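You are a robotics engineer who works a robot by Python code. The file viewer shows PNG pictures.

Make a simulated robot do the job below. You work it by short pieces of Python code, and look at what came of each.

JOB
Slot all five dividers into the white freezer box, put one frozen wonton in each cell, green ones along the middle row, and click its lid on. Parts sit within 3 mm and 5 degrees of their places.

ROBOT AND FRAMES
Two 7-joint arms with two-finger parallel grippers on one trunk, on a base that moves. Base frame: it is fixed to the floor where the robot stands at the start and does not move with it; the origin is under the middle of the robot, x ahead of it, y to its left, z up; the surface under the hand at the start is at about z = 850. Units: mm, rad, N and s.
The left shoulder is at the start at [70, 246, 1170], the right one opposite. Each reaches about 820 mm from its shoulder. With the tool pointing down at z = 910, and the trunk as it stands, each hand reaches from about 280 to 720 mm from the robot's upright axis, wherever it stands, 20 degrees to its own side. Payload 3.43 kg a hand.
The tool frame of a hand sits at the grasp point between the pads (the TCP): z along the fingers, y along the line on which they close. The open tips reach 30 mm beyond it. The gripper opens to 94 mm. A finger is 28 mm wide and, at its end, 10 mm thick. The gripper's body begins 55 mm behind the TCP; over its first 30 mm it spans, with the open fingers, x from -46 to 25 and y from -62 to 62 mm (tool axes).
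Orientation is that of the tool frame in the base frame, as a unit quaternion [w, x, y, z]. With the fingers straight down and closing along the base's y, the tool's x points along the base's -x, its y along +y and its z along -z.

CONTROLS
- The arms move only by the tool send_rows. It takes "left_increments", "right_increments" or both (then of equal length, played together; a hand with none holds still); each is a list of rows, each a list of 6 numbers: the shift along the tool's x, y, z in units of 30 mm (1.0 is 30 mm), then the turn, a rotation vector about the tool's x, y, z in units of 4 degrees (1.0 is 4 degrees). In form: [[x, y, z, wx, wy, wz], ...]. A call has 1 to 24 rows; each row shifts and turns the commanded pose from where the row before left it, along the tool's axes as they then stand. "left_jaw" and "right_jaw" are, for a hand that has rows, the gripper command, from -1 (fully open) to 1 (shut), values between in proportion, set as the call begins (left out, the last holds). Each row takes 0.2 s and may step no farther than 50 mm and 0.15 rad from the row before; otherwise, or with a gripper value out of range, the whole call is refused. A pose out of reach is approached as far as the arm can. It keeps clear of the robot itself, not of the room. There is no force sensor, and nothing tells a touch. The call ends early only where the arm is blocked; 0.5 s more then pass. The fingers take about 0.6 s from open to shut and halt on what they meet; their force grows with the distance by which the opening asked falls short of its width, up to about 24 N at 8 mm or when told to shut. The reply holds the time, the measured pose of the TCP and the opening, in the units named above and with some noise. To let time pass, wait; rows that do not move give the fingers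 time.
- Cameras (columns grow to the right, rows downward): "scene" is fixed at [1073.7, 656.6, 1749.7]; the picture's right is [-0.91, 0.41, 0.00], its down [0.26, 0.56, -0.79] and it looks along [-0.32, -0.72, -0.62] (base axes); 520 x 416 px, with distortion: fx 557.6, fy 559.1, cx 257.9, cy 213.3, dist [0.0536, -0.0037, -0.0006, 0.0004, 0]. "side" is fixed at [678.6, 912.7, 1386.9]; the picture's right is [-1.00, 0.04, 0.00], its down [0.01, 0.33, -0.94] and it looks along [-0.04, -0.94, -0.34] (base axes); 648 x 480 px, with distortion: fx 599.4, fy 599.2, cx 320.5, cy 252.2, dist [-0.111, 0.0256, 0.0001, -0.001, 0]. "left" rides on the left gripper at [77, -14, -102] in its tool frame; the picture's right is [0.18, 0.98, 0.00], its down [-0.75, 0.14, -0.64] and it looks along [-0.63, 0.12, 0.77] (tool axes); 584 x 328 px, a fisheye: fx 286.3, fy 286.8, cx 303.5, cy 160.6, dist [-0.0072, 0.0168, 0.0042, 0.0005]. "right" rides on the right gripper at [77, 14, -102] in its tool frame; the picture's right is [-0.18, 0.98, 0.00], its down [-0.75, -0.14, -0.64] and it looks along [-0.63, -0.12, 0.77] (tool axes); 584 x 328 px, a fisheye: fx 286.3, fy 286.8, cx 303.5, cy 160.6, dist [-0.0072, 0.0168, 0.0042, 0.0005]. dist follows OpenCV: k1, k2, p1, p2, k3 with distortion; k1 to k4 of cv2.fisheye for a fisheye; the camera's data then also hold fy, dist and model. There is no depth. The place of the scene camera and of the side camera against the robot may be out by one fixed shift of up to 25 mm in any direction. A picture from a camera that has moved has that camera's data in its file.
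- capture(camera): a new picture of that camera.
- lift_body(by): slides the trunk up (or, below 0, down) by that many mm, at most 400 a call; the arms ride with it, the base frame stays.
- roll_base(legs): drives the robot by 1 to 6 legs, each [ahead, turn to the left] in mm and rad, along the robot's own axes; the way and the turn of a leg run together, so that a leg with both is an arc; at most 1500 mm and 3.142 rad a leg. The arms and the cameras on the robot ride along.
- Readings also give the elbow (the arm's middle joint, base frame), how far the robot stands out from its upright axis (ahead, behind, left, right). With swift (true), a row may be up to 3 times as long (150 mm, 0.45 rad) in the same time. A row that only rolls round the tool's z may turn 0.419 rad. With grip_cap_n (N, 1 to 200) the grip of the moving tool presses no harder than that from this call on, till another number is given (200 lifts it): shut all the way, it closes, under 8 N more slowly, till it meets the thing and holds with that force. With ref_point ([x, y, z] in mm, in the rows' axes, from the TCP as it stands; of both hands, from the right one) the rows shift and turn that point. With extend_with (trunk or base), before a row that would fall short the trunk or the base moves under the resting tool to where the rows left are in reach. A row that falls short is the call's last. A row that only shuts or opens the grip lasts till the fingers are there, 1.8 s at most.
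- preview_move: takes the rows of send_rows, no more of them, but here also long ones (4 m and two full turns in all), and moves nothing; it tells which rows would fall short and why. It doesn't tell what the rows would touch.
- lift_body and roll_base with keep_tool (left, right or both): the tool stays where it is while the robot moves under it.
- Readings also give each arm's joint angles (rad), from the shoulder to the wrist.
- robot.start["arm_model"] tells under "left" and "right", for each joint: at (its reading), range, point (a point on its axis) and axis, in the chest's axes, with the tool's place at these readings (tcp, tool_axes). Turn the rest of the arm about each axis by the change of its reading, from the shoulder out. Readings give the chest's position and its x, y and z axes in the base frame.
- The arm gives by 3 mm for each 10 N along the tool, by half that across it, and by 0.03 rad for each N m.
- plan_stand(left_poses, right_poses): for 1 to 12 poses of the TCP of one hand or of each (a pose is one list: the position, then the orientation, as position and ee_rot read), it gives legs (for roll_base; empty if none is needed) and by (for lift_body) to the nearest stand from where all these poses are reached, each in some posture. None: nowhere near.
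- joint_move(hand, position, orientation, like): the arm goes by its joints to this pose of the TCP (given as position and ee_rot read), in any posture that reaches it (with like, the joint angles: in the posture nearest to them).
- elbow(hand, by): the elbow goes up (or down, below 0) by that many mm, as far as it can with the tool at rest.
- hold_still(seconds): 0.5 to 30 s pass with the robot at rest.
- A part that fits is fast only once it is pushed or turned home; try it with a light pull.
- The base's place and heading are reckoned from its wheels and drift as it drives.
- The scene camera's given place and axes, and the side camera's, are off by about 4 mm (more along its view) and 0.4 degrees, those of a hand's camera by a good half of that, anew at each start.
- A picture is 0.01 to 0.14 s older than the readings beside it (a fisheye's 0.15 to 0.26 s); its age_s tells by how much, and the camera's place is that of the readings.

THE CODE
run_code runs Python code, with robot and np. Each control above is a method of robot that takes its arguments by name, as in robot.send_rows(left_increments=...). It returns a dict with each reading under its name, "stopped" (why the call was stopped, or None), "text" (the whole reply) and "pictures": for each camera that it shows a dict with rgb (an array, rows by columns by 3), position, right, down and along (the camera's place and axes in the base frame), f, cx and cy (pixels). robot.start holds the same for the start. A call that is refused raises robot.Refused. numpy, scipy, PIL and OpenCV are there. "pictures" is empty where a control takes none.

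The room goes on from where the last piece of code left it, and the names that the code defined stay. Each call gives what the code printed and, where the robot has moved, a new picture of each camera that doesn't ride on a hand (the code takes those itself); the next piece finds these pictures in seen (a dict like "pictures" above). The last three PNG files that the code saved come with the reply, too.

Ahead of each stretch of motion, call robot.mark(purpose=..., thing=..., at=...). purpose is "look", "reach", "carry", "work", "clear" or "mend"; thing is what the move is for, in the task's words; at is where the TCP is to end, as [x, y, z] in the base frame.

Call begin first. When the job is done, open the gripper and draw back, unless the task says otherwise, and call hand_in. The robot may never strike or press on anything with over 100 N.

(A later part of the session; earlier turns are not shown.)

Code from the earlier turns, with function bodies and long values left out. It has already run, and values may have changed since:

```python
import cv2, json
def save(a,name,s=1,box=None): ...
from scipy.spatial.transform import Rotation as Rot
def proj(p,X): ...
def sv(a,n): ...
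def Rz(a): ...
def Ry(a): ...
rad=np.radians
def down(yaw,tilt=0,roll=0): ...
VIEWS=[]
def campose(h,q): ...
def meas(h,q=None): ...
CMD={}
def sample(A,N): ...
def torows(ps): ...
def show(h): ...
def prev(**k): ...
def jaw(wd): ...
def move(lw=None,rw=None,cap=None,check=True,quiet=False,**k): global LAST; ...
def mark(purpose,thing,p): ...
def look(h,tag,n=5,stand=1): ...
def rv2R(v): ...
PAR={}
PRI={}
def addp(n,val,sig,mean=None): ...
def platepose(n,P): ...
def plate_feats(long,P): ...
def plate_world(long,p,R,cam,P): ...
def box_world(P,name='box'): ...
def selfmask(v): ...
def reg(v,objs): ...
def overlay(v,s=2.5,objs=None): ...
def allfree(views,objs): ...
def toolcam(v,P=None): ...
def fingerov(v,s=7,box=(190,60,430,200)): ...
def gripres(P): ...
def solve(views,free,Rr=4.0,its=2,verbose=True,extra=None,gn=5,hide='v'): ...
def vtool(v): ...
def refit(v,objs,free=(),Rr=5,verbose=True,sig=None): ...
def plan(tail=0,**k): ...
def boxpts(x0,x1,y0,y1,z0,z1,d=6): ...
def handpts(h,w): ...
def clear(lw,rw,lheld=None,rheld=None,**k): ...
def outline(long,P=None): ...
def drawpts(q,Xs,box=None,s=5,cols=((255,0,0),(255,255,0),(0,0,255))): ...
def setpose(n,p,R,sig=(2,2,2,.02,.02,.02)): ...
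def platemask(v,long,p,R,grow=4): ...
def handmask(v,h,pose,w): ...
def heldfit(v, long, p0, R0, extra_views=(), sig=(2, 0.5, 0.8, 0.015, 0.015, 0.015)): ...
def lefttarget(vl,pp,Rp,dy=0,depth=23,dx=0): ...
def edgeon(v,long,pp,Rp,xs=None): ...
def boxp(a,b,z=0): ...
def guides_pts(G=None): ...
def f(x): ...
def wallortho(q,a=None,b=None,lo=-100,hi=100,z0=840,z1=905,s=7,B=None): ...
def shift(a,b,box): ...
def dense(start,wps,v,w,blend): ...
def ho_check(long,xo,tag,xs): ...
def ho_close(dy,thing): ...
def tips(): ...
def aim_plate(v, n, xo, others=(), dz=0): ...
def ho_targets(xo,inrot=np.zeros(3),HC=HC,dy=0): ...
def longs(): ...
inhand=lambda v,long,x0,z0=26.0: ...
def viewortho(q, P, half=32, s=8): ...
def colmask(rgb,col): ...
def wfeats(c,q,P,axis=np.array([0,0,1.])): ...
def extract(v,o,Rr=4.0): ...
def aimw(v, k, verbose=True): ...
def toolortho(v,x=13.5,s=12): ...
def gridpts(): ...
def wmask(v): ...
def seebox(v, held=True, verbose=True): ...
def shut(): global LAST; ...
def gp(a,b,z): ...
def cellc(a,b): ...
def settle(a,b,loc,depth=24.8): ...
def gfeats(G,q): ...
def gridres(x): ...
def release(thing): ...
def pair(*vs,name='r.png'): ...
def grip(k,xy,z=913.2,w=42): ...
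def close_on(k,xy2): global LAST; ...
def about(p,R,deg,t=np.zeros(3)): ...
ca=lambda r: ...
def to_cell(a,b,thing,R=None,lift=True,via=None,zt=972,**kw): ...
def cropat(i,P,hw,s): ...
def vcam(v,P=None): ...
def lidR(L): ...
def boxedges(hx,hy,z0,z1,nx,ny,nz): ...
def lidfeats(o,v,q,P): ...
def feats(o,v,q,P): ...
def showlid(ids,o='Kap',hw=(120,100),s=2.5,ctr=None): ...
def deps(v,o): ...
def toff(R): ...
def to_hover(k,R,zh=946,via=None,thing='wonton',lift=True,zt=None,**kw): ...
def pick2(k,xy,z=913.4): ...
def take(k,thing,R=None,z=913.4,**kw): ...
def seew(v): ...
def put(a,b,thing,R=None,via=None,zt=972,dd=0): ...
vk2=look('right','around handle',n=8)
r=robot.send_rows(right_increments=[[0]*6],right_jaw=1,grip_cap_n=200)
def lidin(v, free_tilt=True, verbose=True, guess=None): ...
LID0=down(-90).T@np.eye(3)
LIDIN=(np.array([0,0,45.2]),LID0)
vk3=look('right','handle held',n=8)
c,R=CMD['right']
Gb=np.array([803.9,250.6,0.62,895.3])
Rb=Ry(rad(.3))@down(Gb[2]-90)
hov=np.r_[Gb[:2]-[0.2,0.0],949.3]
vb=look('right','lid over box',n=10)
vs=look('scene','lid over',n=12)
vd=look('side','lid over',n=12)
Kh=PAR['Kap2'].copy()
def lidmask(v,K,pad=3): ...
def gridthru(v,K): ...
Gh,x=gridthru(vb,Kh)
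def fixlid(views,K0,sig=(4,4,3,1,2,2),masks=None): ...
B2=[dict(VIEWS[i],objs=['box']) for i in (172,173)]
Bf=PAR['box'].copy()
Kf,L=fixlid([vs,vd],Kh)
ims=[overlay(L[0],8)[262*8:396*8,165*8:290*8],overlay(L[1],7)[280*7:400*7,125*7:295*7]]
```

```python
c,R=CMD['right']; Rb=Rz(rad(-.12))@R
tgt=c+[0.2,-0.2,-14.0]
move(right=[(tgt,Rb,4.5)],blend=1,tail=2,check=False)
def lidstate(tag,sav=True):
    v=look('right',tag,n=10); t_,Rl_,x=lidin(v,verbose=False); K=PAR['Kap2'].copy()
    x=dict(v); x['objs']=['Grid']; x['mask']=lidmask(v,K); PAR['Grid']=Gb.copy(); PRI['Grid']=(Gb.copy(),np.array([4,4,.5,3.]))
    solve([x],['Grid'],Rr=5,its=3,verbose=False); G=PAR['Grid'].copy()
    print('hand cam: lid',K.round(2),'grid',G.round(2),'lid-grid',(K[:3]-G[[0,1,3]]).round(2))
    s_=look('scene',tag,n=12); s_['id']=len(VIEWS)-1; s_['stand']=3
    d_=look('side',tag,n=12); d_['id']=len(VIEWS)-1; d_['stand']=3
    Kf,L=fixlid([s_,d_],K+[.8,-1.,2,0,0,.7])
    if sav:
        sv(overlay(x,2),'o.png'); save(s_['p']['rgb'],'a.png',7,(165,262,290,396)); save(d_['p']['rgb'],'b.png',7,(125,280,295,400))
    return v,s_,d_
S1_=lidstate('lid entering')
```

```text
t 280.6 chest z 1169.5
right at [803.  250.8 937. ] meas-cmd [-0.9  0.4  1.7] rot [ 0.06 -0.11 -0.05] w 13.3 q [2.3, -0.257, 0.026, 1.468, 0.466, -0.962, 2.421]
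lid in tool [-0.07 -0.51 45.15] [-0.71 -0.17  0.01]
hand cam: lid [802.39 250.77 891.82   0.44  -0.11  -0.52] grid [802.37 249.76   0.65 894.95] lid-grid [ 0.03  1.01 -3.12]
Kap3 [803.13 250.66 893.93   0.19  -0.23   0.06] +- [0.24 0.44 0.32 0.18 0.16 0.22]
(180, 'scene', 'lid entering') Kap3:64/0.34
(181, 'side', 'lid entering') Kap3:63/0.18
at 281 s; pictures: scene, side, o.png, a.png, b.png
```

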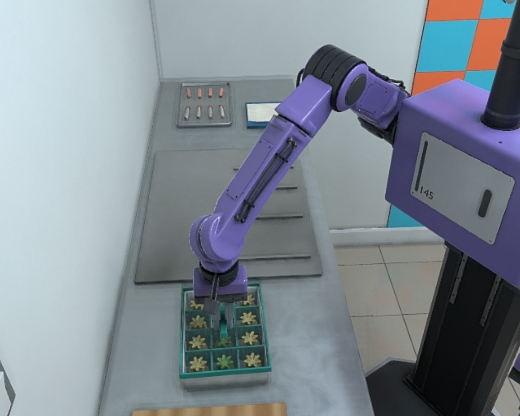

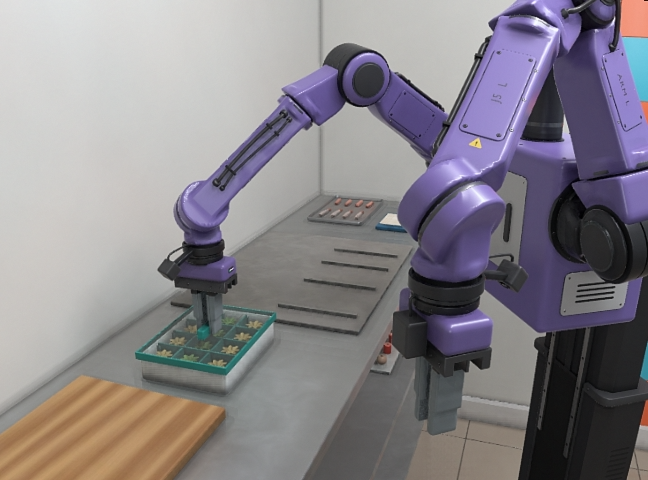

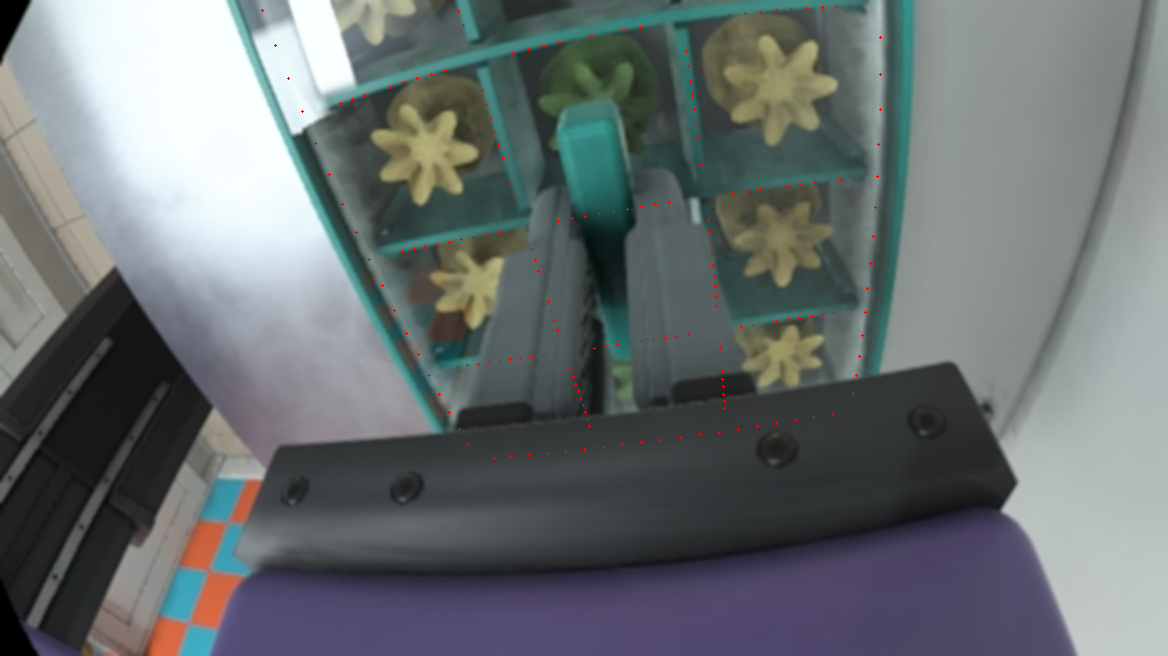

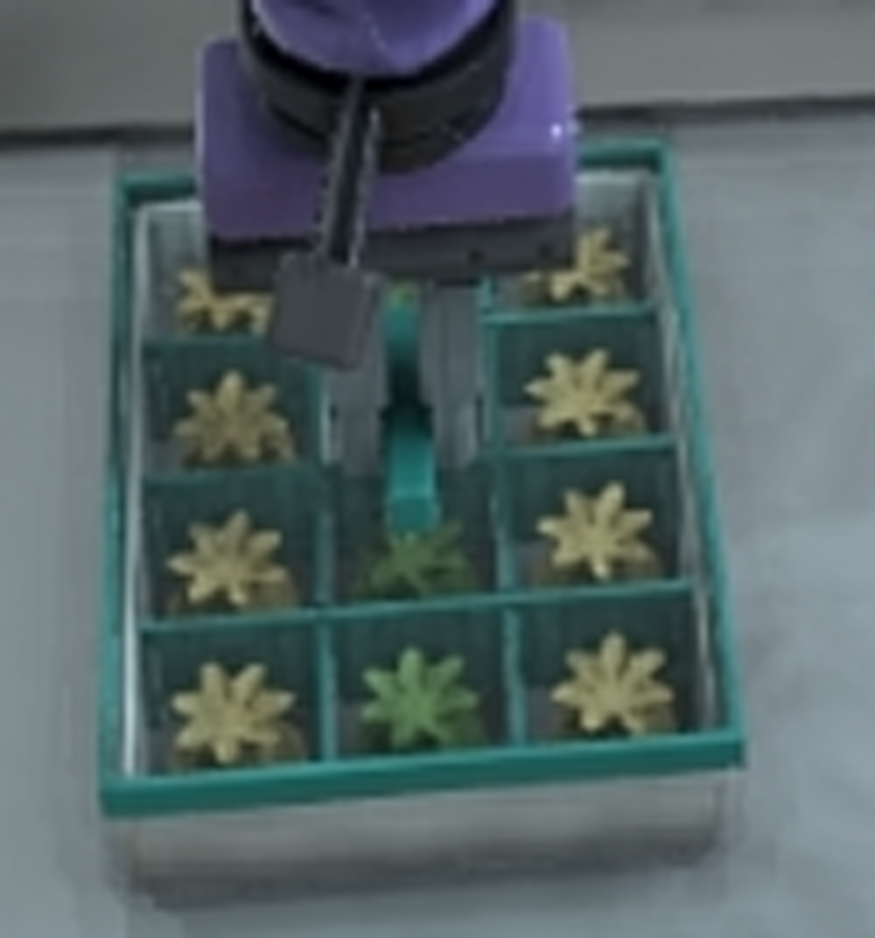

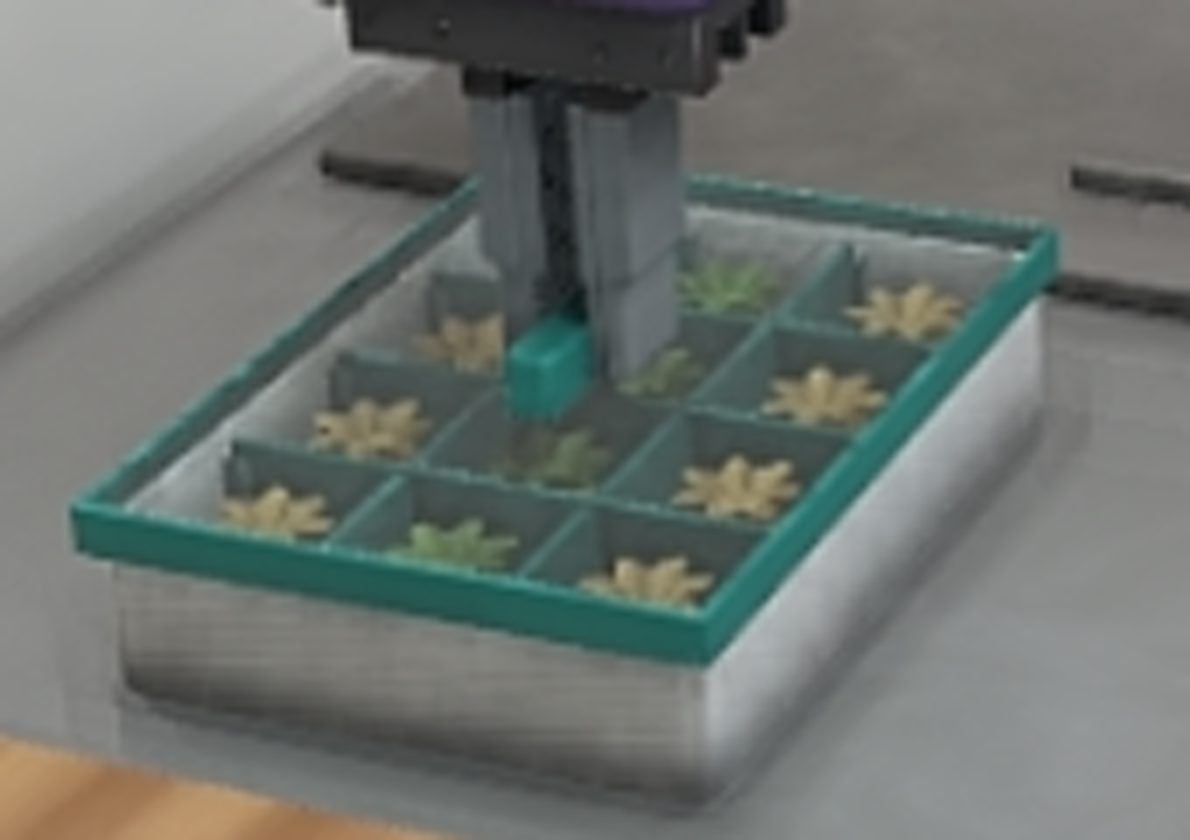

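```python
c,R=CMD['right']; Z_ENTER=c[2]
tgt=c+[0,0,-12.5]
mark('work','press the lid home',np.r_[Gb[:2],932])
move(right=[(tgt,R,3.2)],blend=1,tail=2,check=False)
S2_=lidstate('lid pressed')
```

```text
t 282.1 chest z 1169.8
right at [802.8 251.8 935. ] meas-cmd [-1.1  1.4 12.2] rot [ 0.09 -0.47 -0.08] w 13.3 q [2.281, -0.223, 0.056, 1.452, 0.393, -0.953, 2.464]
lid in tool [-0.07 -0.43 45.14] [-0.16 -0.17 -0.05]
hand cam: lid [802.51 251.79 889.84   0.47  -0.08  -0.33] grid [802.41 250.35   0.65 894.64] lid-grid [ 0.11  1.45 -4.81]
Kap3 [803.25 250.73 892.01   0.21  -0.33   0.02] +- [0.25 0.45 0.32 0.18 0.15 0.2 ]
(183, 'scene', 'lid pressed') Kap3:66/0.43
(184, 'side', 'lid pressed') Kap3:65/0.11
at 282 s; pictures: scene, side, o.png, a.png, b.png
```

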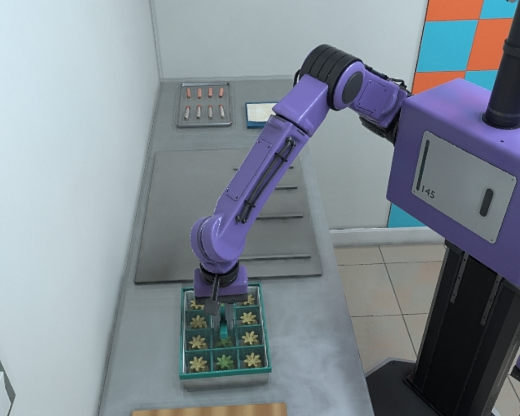

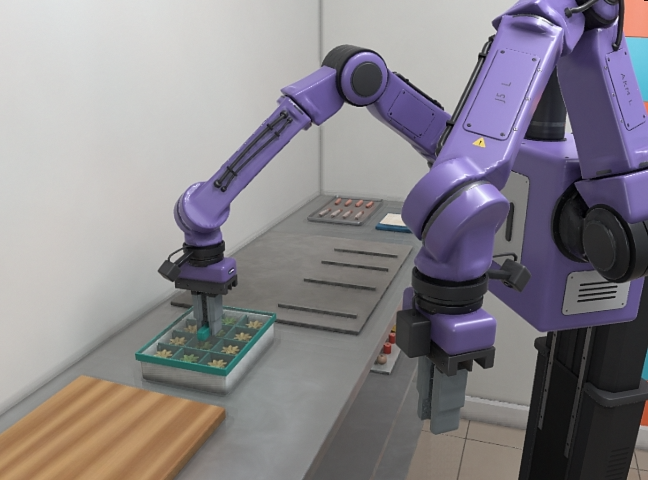

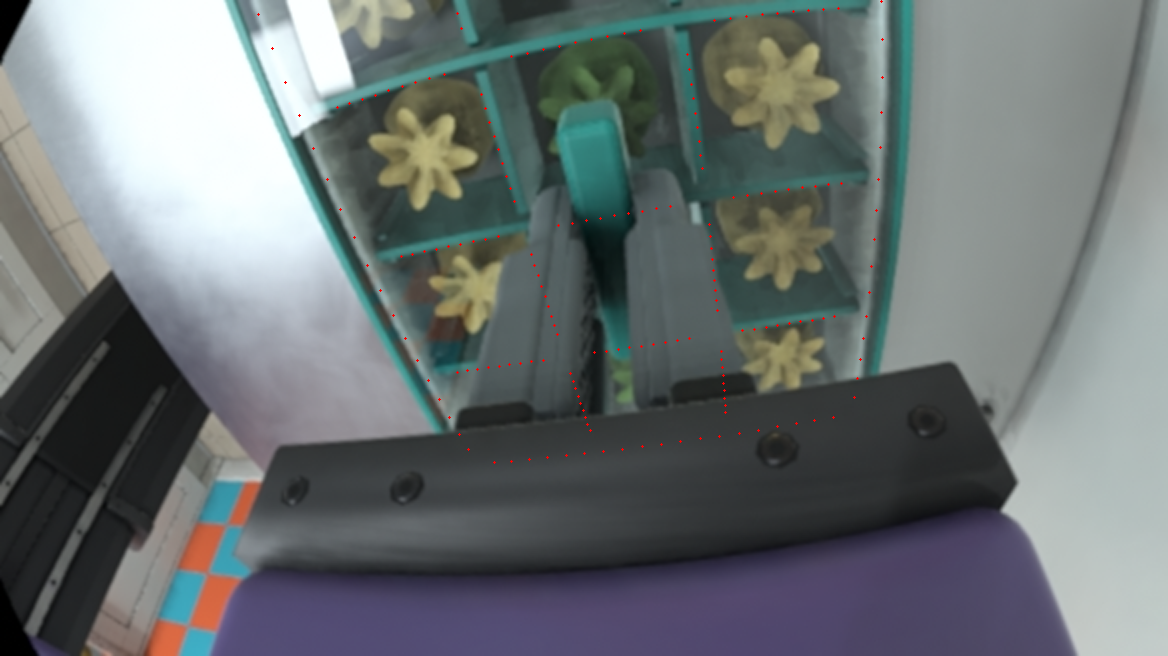

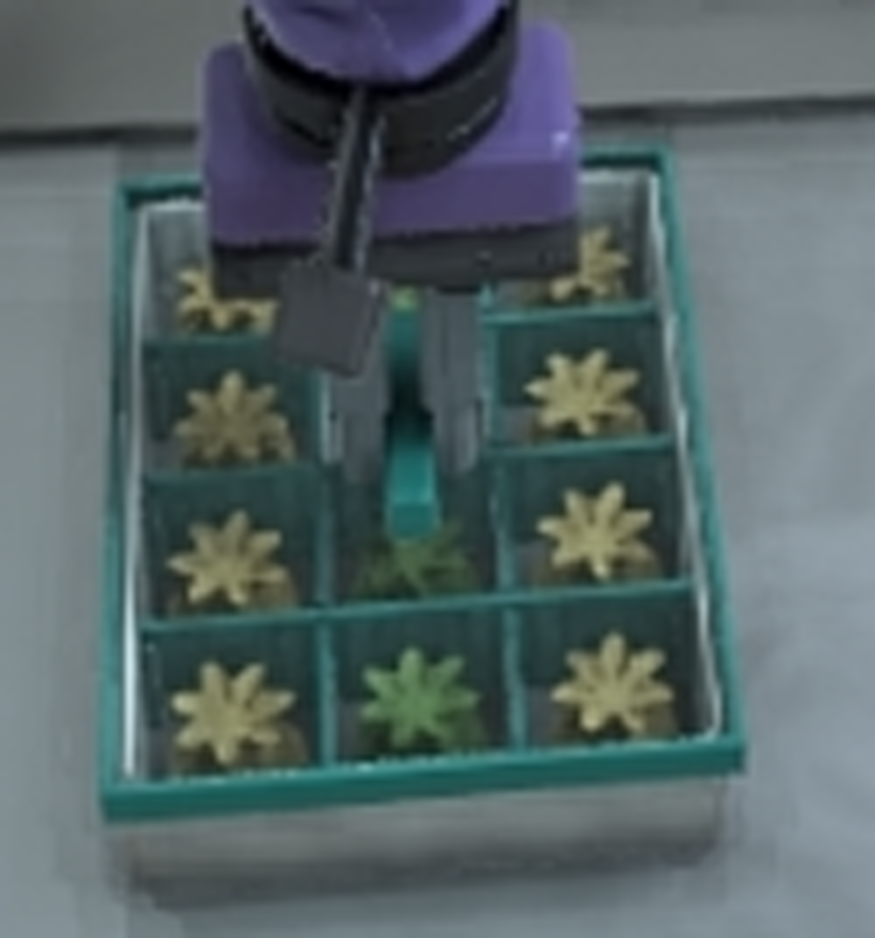

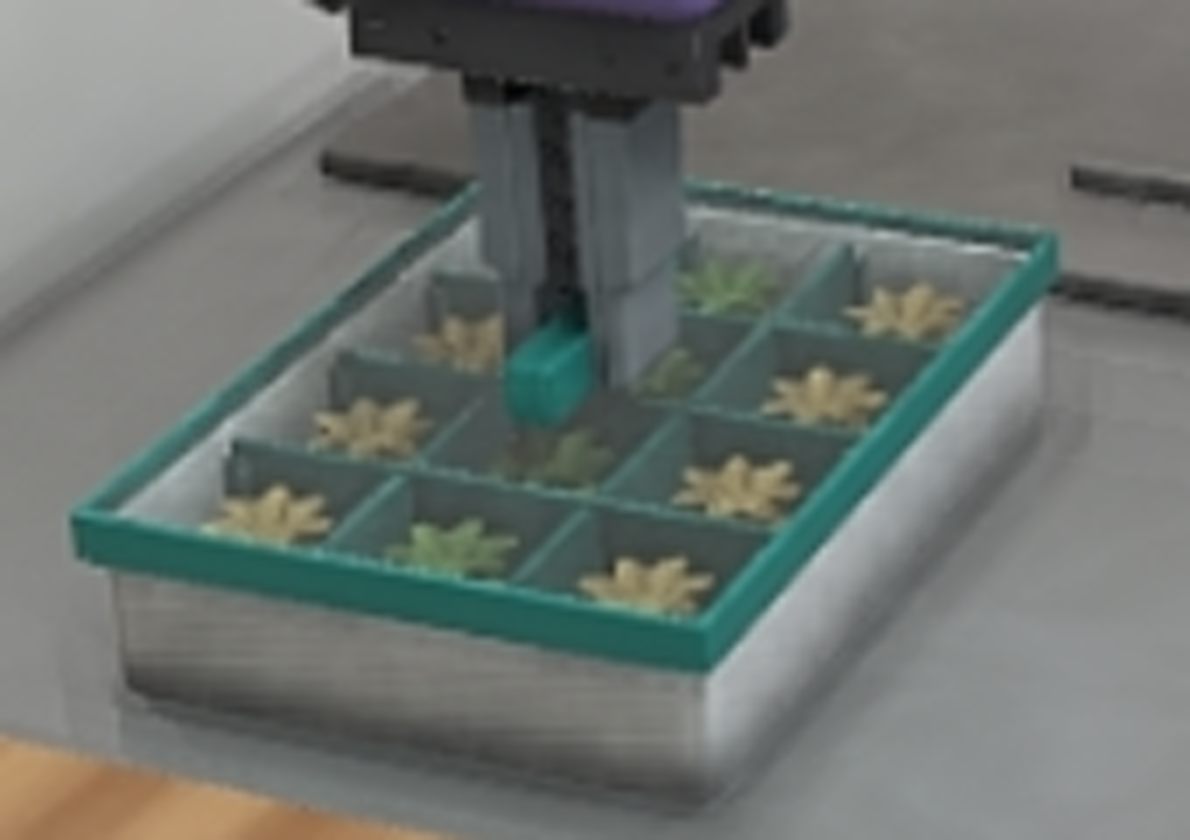

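```python
c,R=CMD['right']
tgt=np.r_[c[:2],938.5]
mark('work','light pull on the lid',np.r_[Gb[:2],939])
move(right=[(np.r_[c[:2],933],R,5),(tgt,R,2.5)],blend=1,tail=2,check=False)
S3_=lidstate('lid pulled')
a_,b_=S2_[2]['p']['rgb'],S3_[2]['p']['rgb']
sv(np.vstack([cv2.resize(i[335:400,130:290],None,fx=7,fy=7,interpolation=cv2.INTER_CUBIC) for i in (a_,b_)]),'b.png')
```

```text
t 283.8 chest z 1168.5
right at [804.2 250.7 937.5] meas-cmd [ 0.3  0.3 -1. ] rot [-0.1   0.01 -0.24] w 13.3 q [2.297, -0.223, 0.059, 1.464, 0.398, -0.962, 2.468]
lid in tool [-0.11 -0.53 45.06] [-0.68 -0.14 -0.06]
hand cam: lid [803.42 250.47 892.46   0.32  -0.24  -0.37] grid [803.51 249.12   0.61 897.19] lid-grid [-0.09  1.34 -4.73]
Kap3 [803.88 249.99 893.75   0.15  -0.44   0.2 ] +- [0.25 0.44 0.31 0.17 0.15 0.19]
(186, 'scene', 'lid pulled') Kap3:69/0.44
(187, 'side', 'lid pulled') Kap3:67/0.11
at 284 s; pictures: scene, side, o.png, a.png, b.png
```

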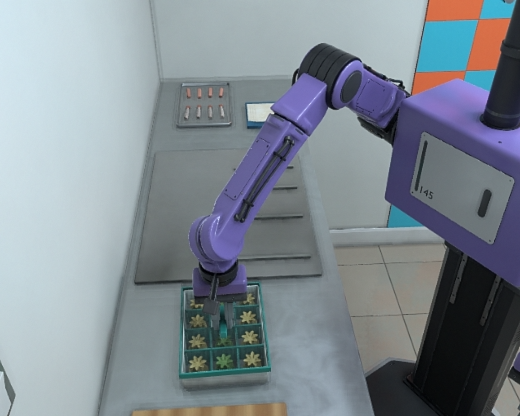

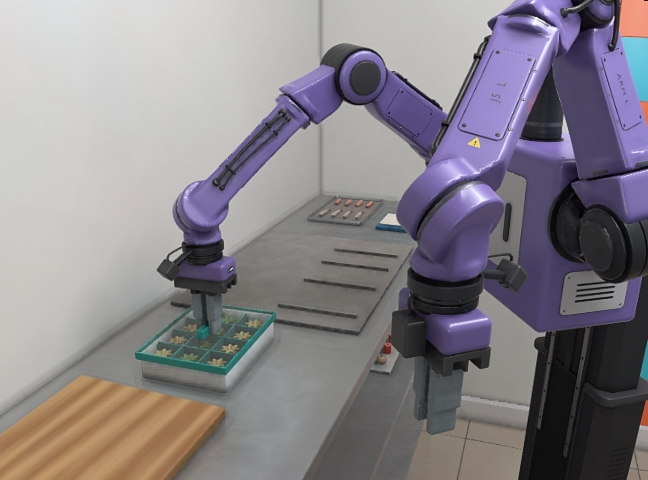

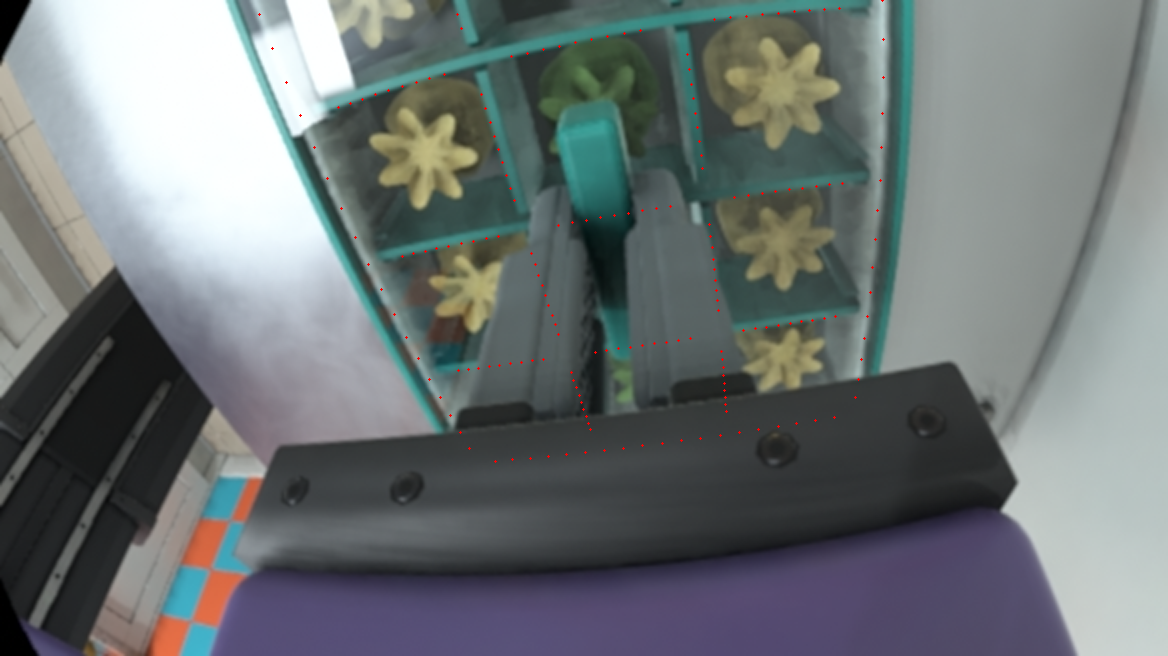

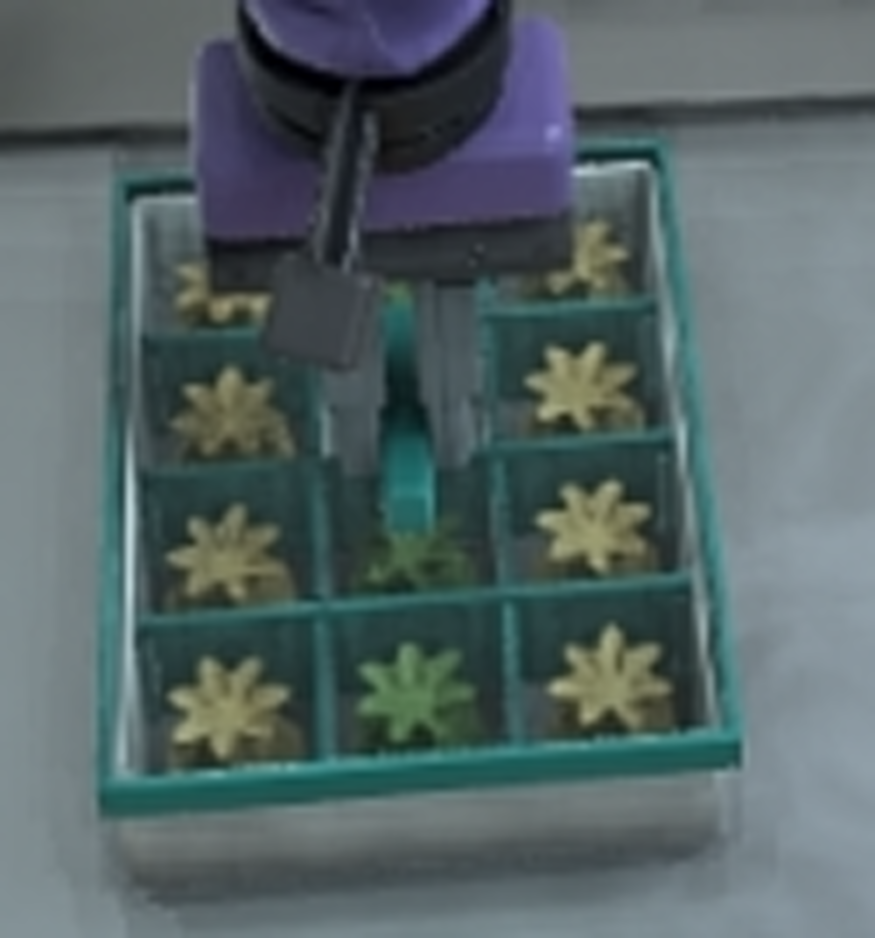

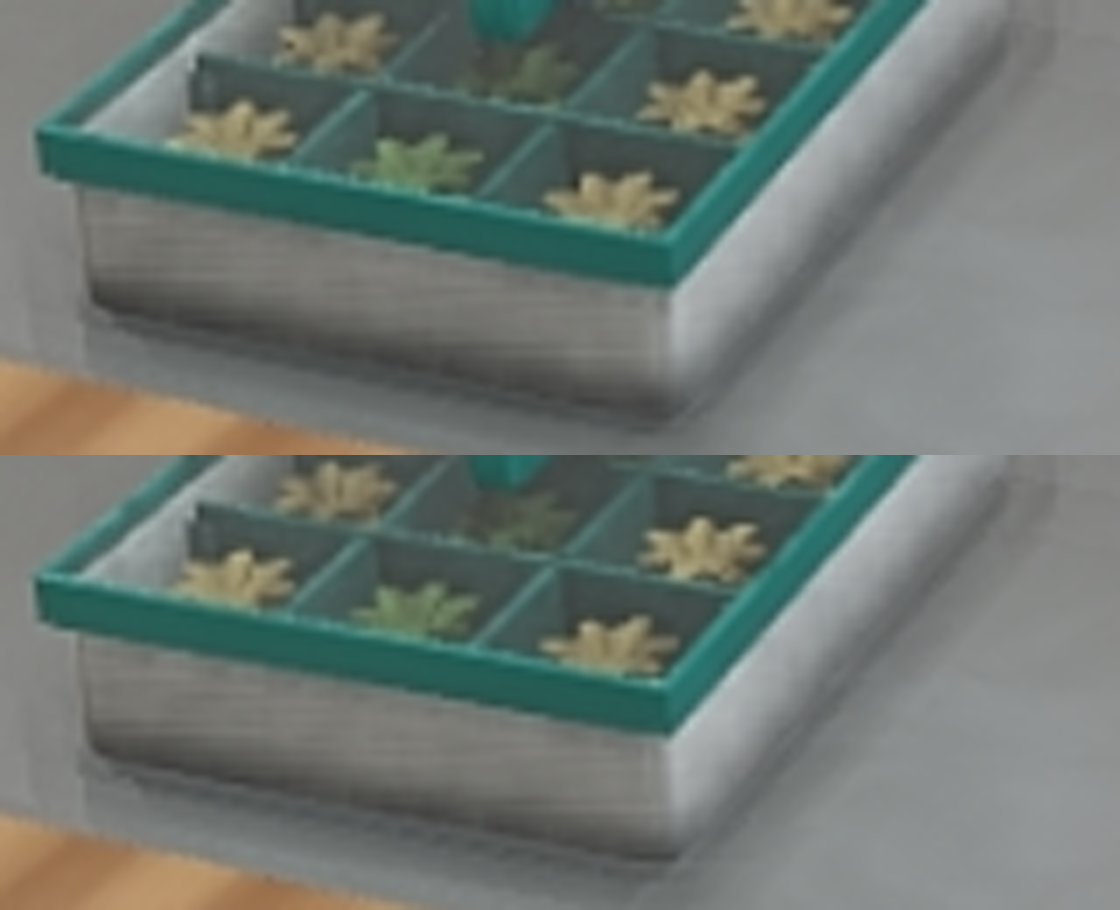

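```python
c,R=CMD['right']
mark('work','set the closed box down',np.r_[Gb[:2],935])
move(right=[(np.r_[c[:2],932.0],R,3)],blend=.8,tail=1,check=False)
c,R=CMD['right']; end=np.array([720,150,1040.])
mark('clear','lid',end)
move(right=[(c,R,None,1.6),(c+[0,0,20],R,14),(c+[0,0,65],R,28),(end,down(-70))],rw=50,blend=1.5,tail=1)
s_=look('scene','final',n=16); s_['id']=len(VIEWS)-1; s_['stand']=3
d_=look('side','final',n=16); d_['id']=len(VIEWS)-1; d_['stand']=3
Kf,L=fixlid([s_,d_],np.array([803.5,250.3,892,.3,0,0]))
save(s_['p']['rgb'],'a.png',7,(165,262,290,396)); save(d_['p']['rgb'],'b.png',7,(125,280,295,400))
vr=look('right','final',n=8); save(vr['p']['rgb'],'r.png',2)
```

```text
t 284.7 chest z 1169.5
right at [803.2 250.7 935.3] meas-cmd [-0.7  0.3  3.3] rot [-0.02 -0.11 -0.18] w 13.3 q [2.29, -0.223, 0.058, 1.463, 0.396, -0.955, 2.464]
11 rows: every row is in reach
t 287.6 chest z 1169.0
right at [ 718.6  150.6 1041.3] meas-cmd [-1.4  0.6  1.3] rot [-0.2  -0.25 -0.16] w 50.3 q [2.868, -0.063, 0.14, 2.047, 0.278, -0.949, 2.147]
Kap3 [803.89 249.92 891.58   0.22  -0.38  -0.06] +- [0.21 0.38 0.27 0.16 0.13 0.17]
(188, 'scene', 'final') Kap3:87/0.38
(189, 'side', 'final') Kap3:88/0.10
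at 288 s; pictures: scene, side, a.png, b.png, r.png
```

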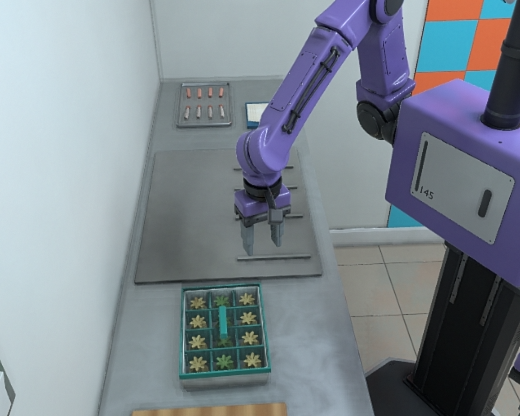

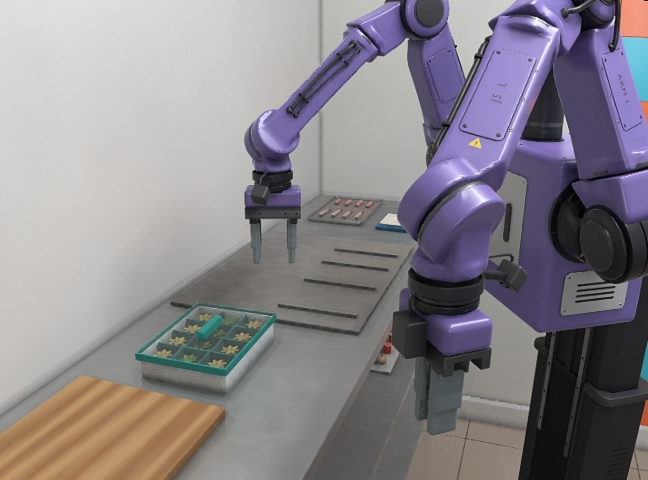

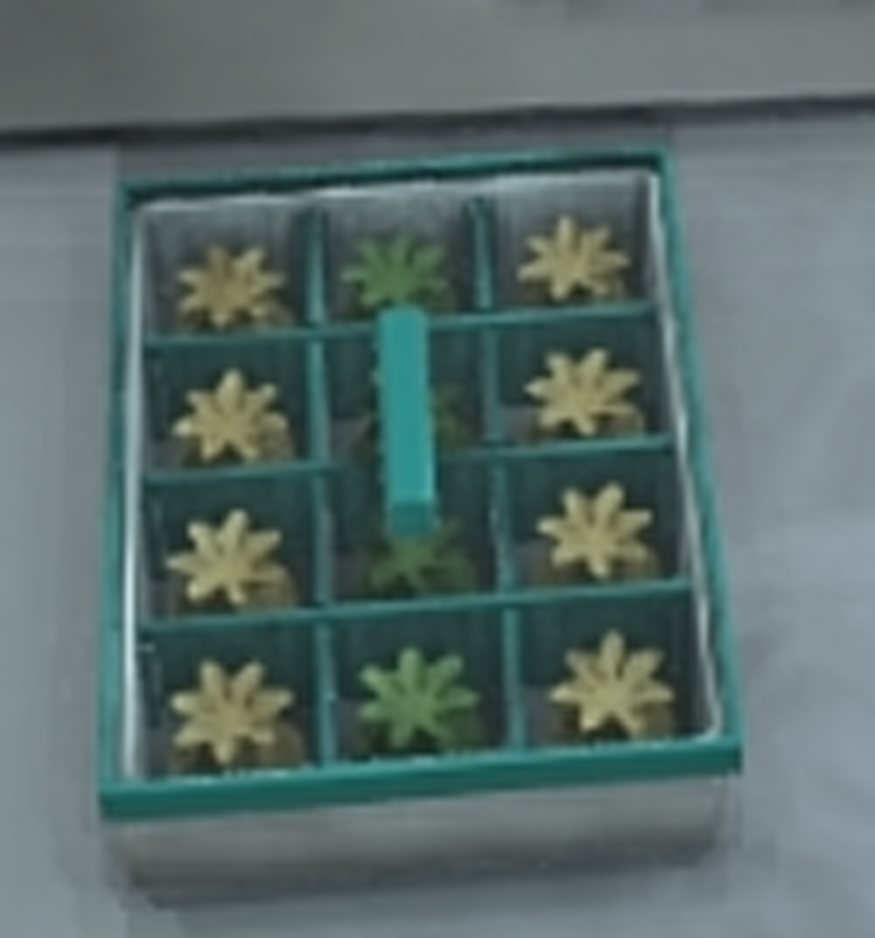

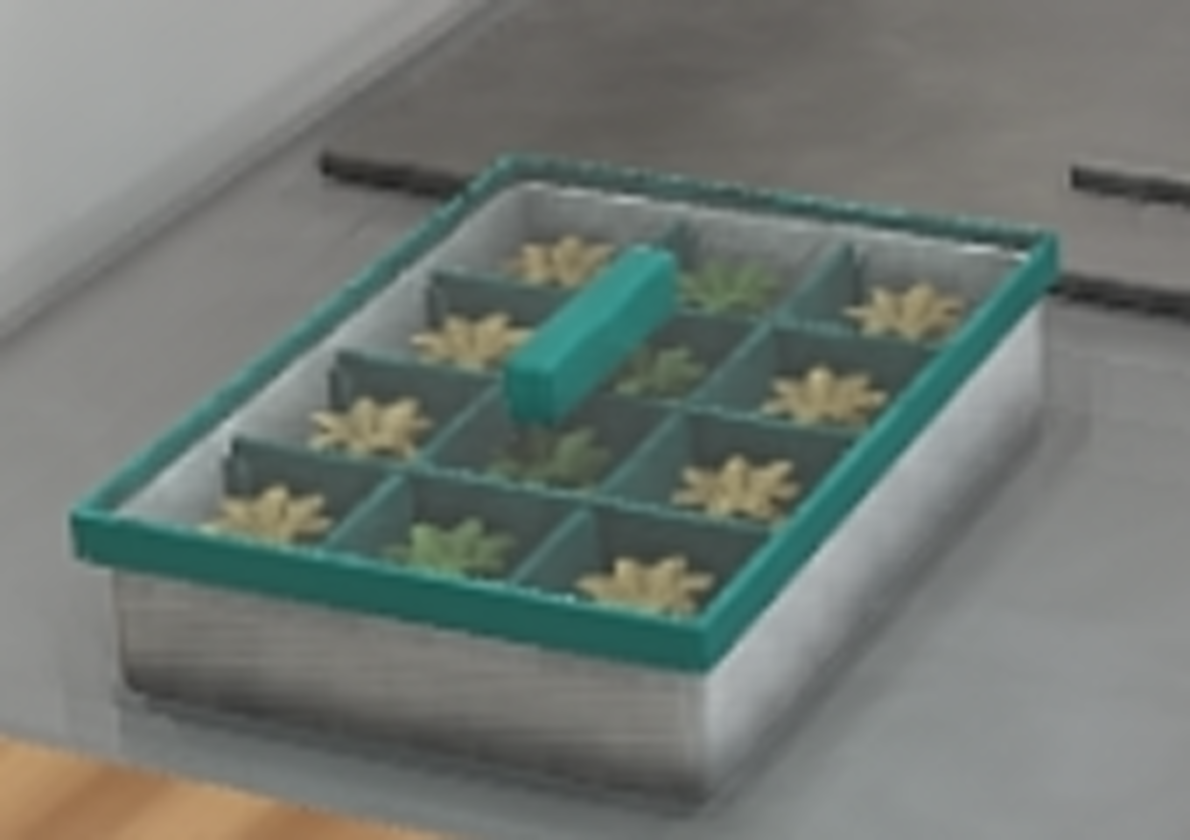

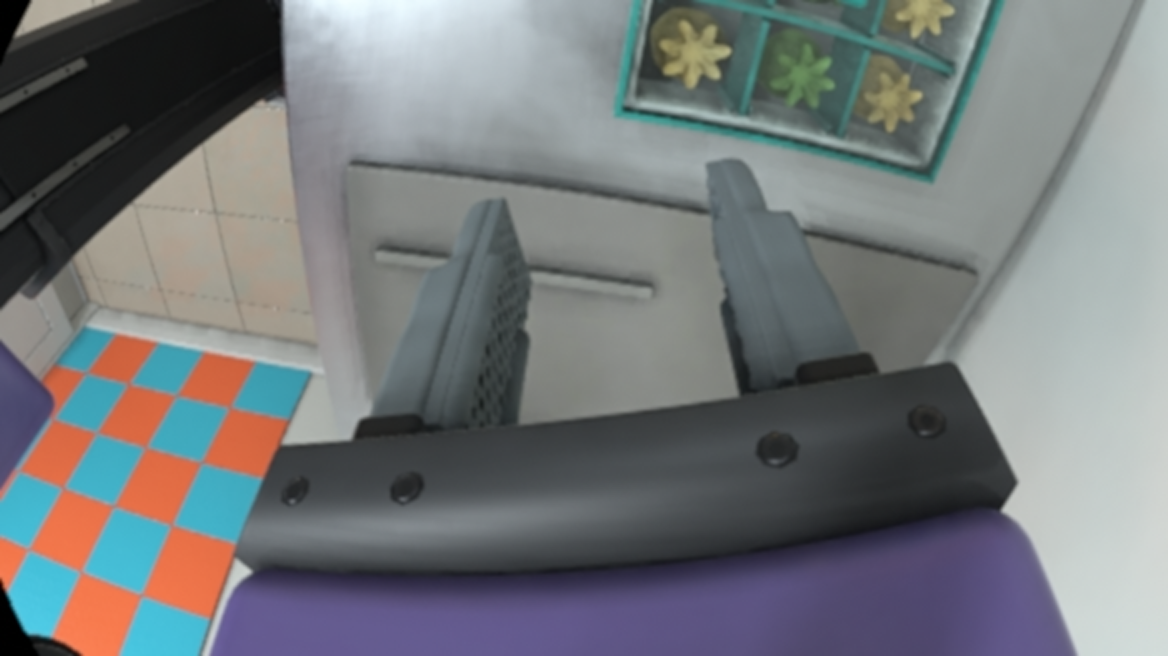

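```python
sv(np.vstack([np.hstack([cv2.resize(u['p']['rgb'][60:416,100:380],None,fx=2,fy=2,interpolation=cv2.INTER_CUBIC) for u in (VIEWS[0],s_)]),]),'a.png')
sv(np.vstack([cv2.resize(u['p']['rgb'][180:480,0:470],None,fx=2,fy=2,interpolation=cv2.INTER_CUBIC) for u in (VIEWS[1],d_)]),'b.png')
```

```text
at 288 s; pictures: a.png, b.png
```

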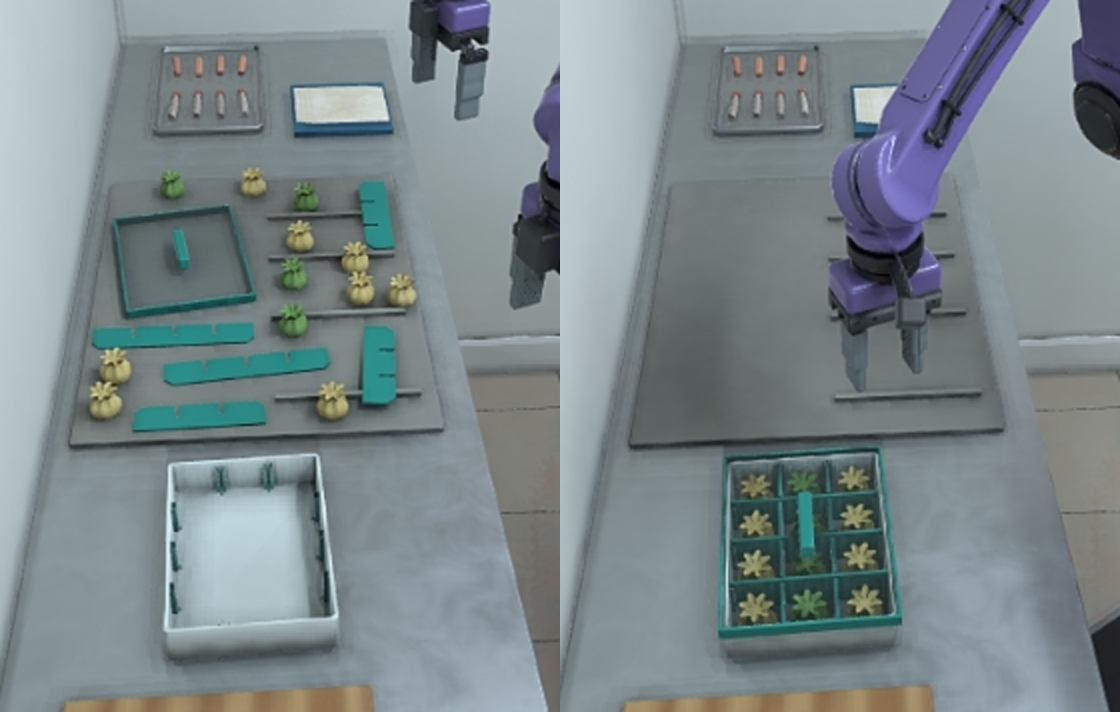

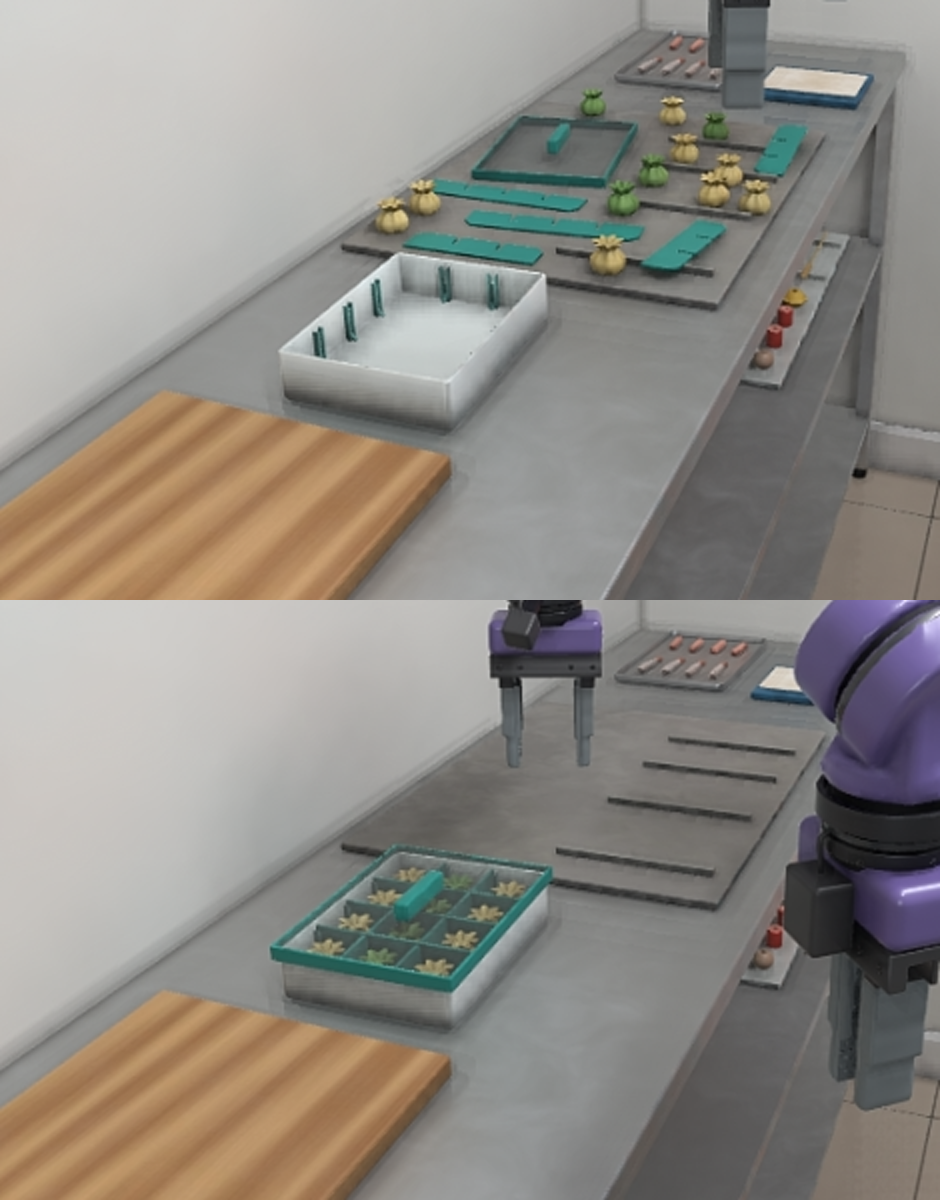

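Request:
hand_in()

```text
Handed in.
```

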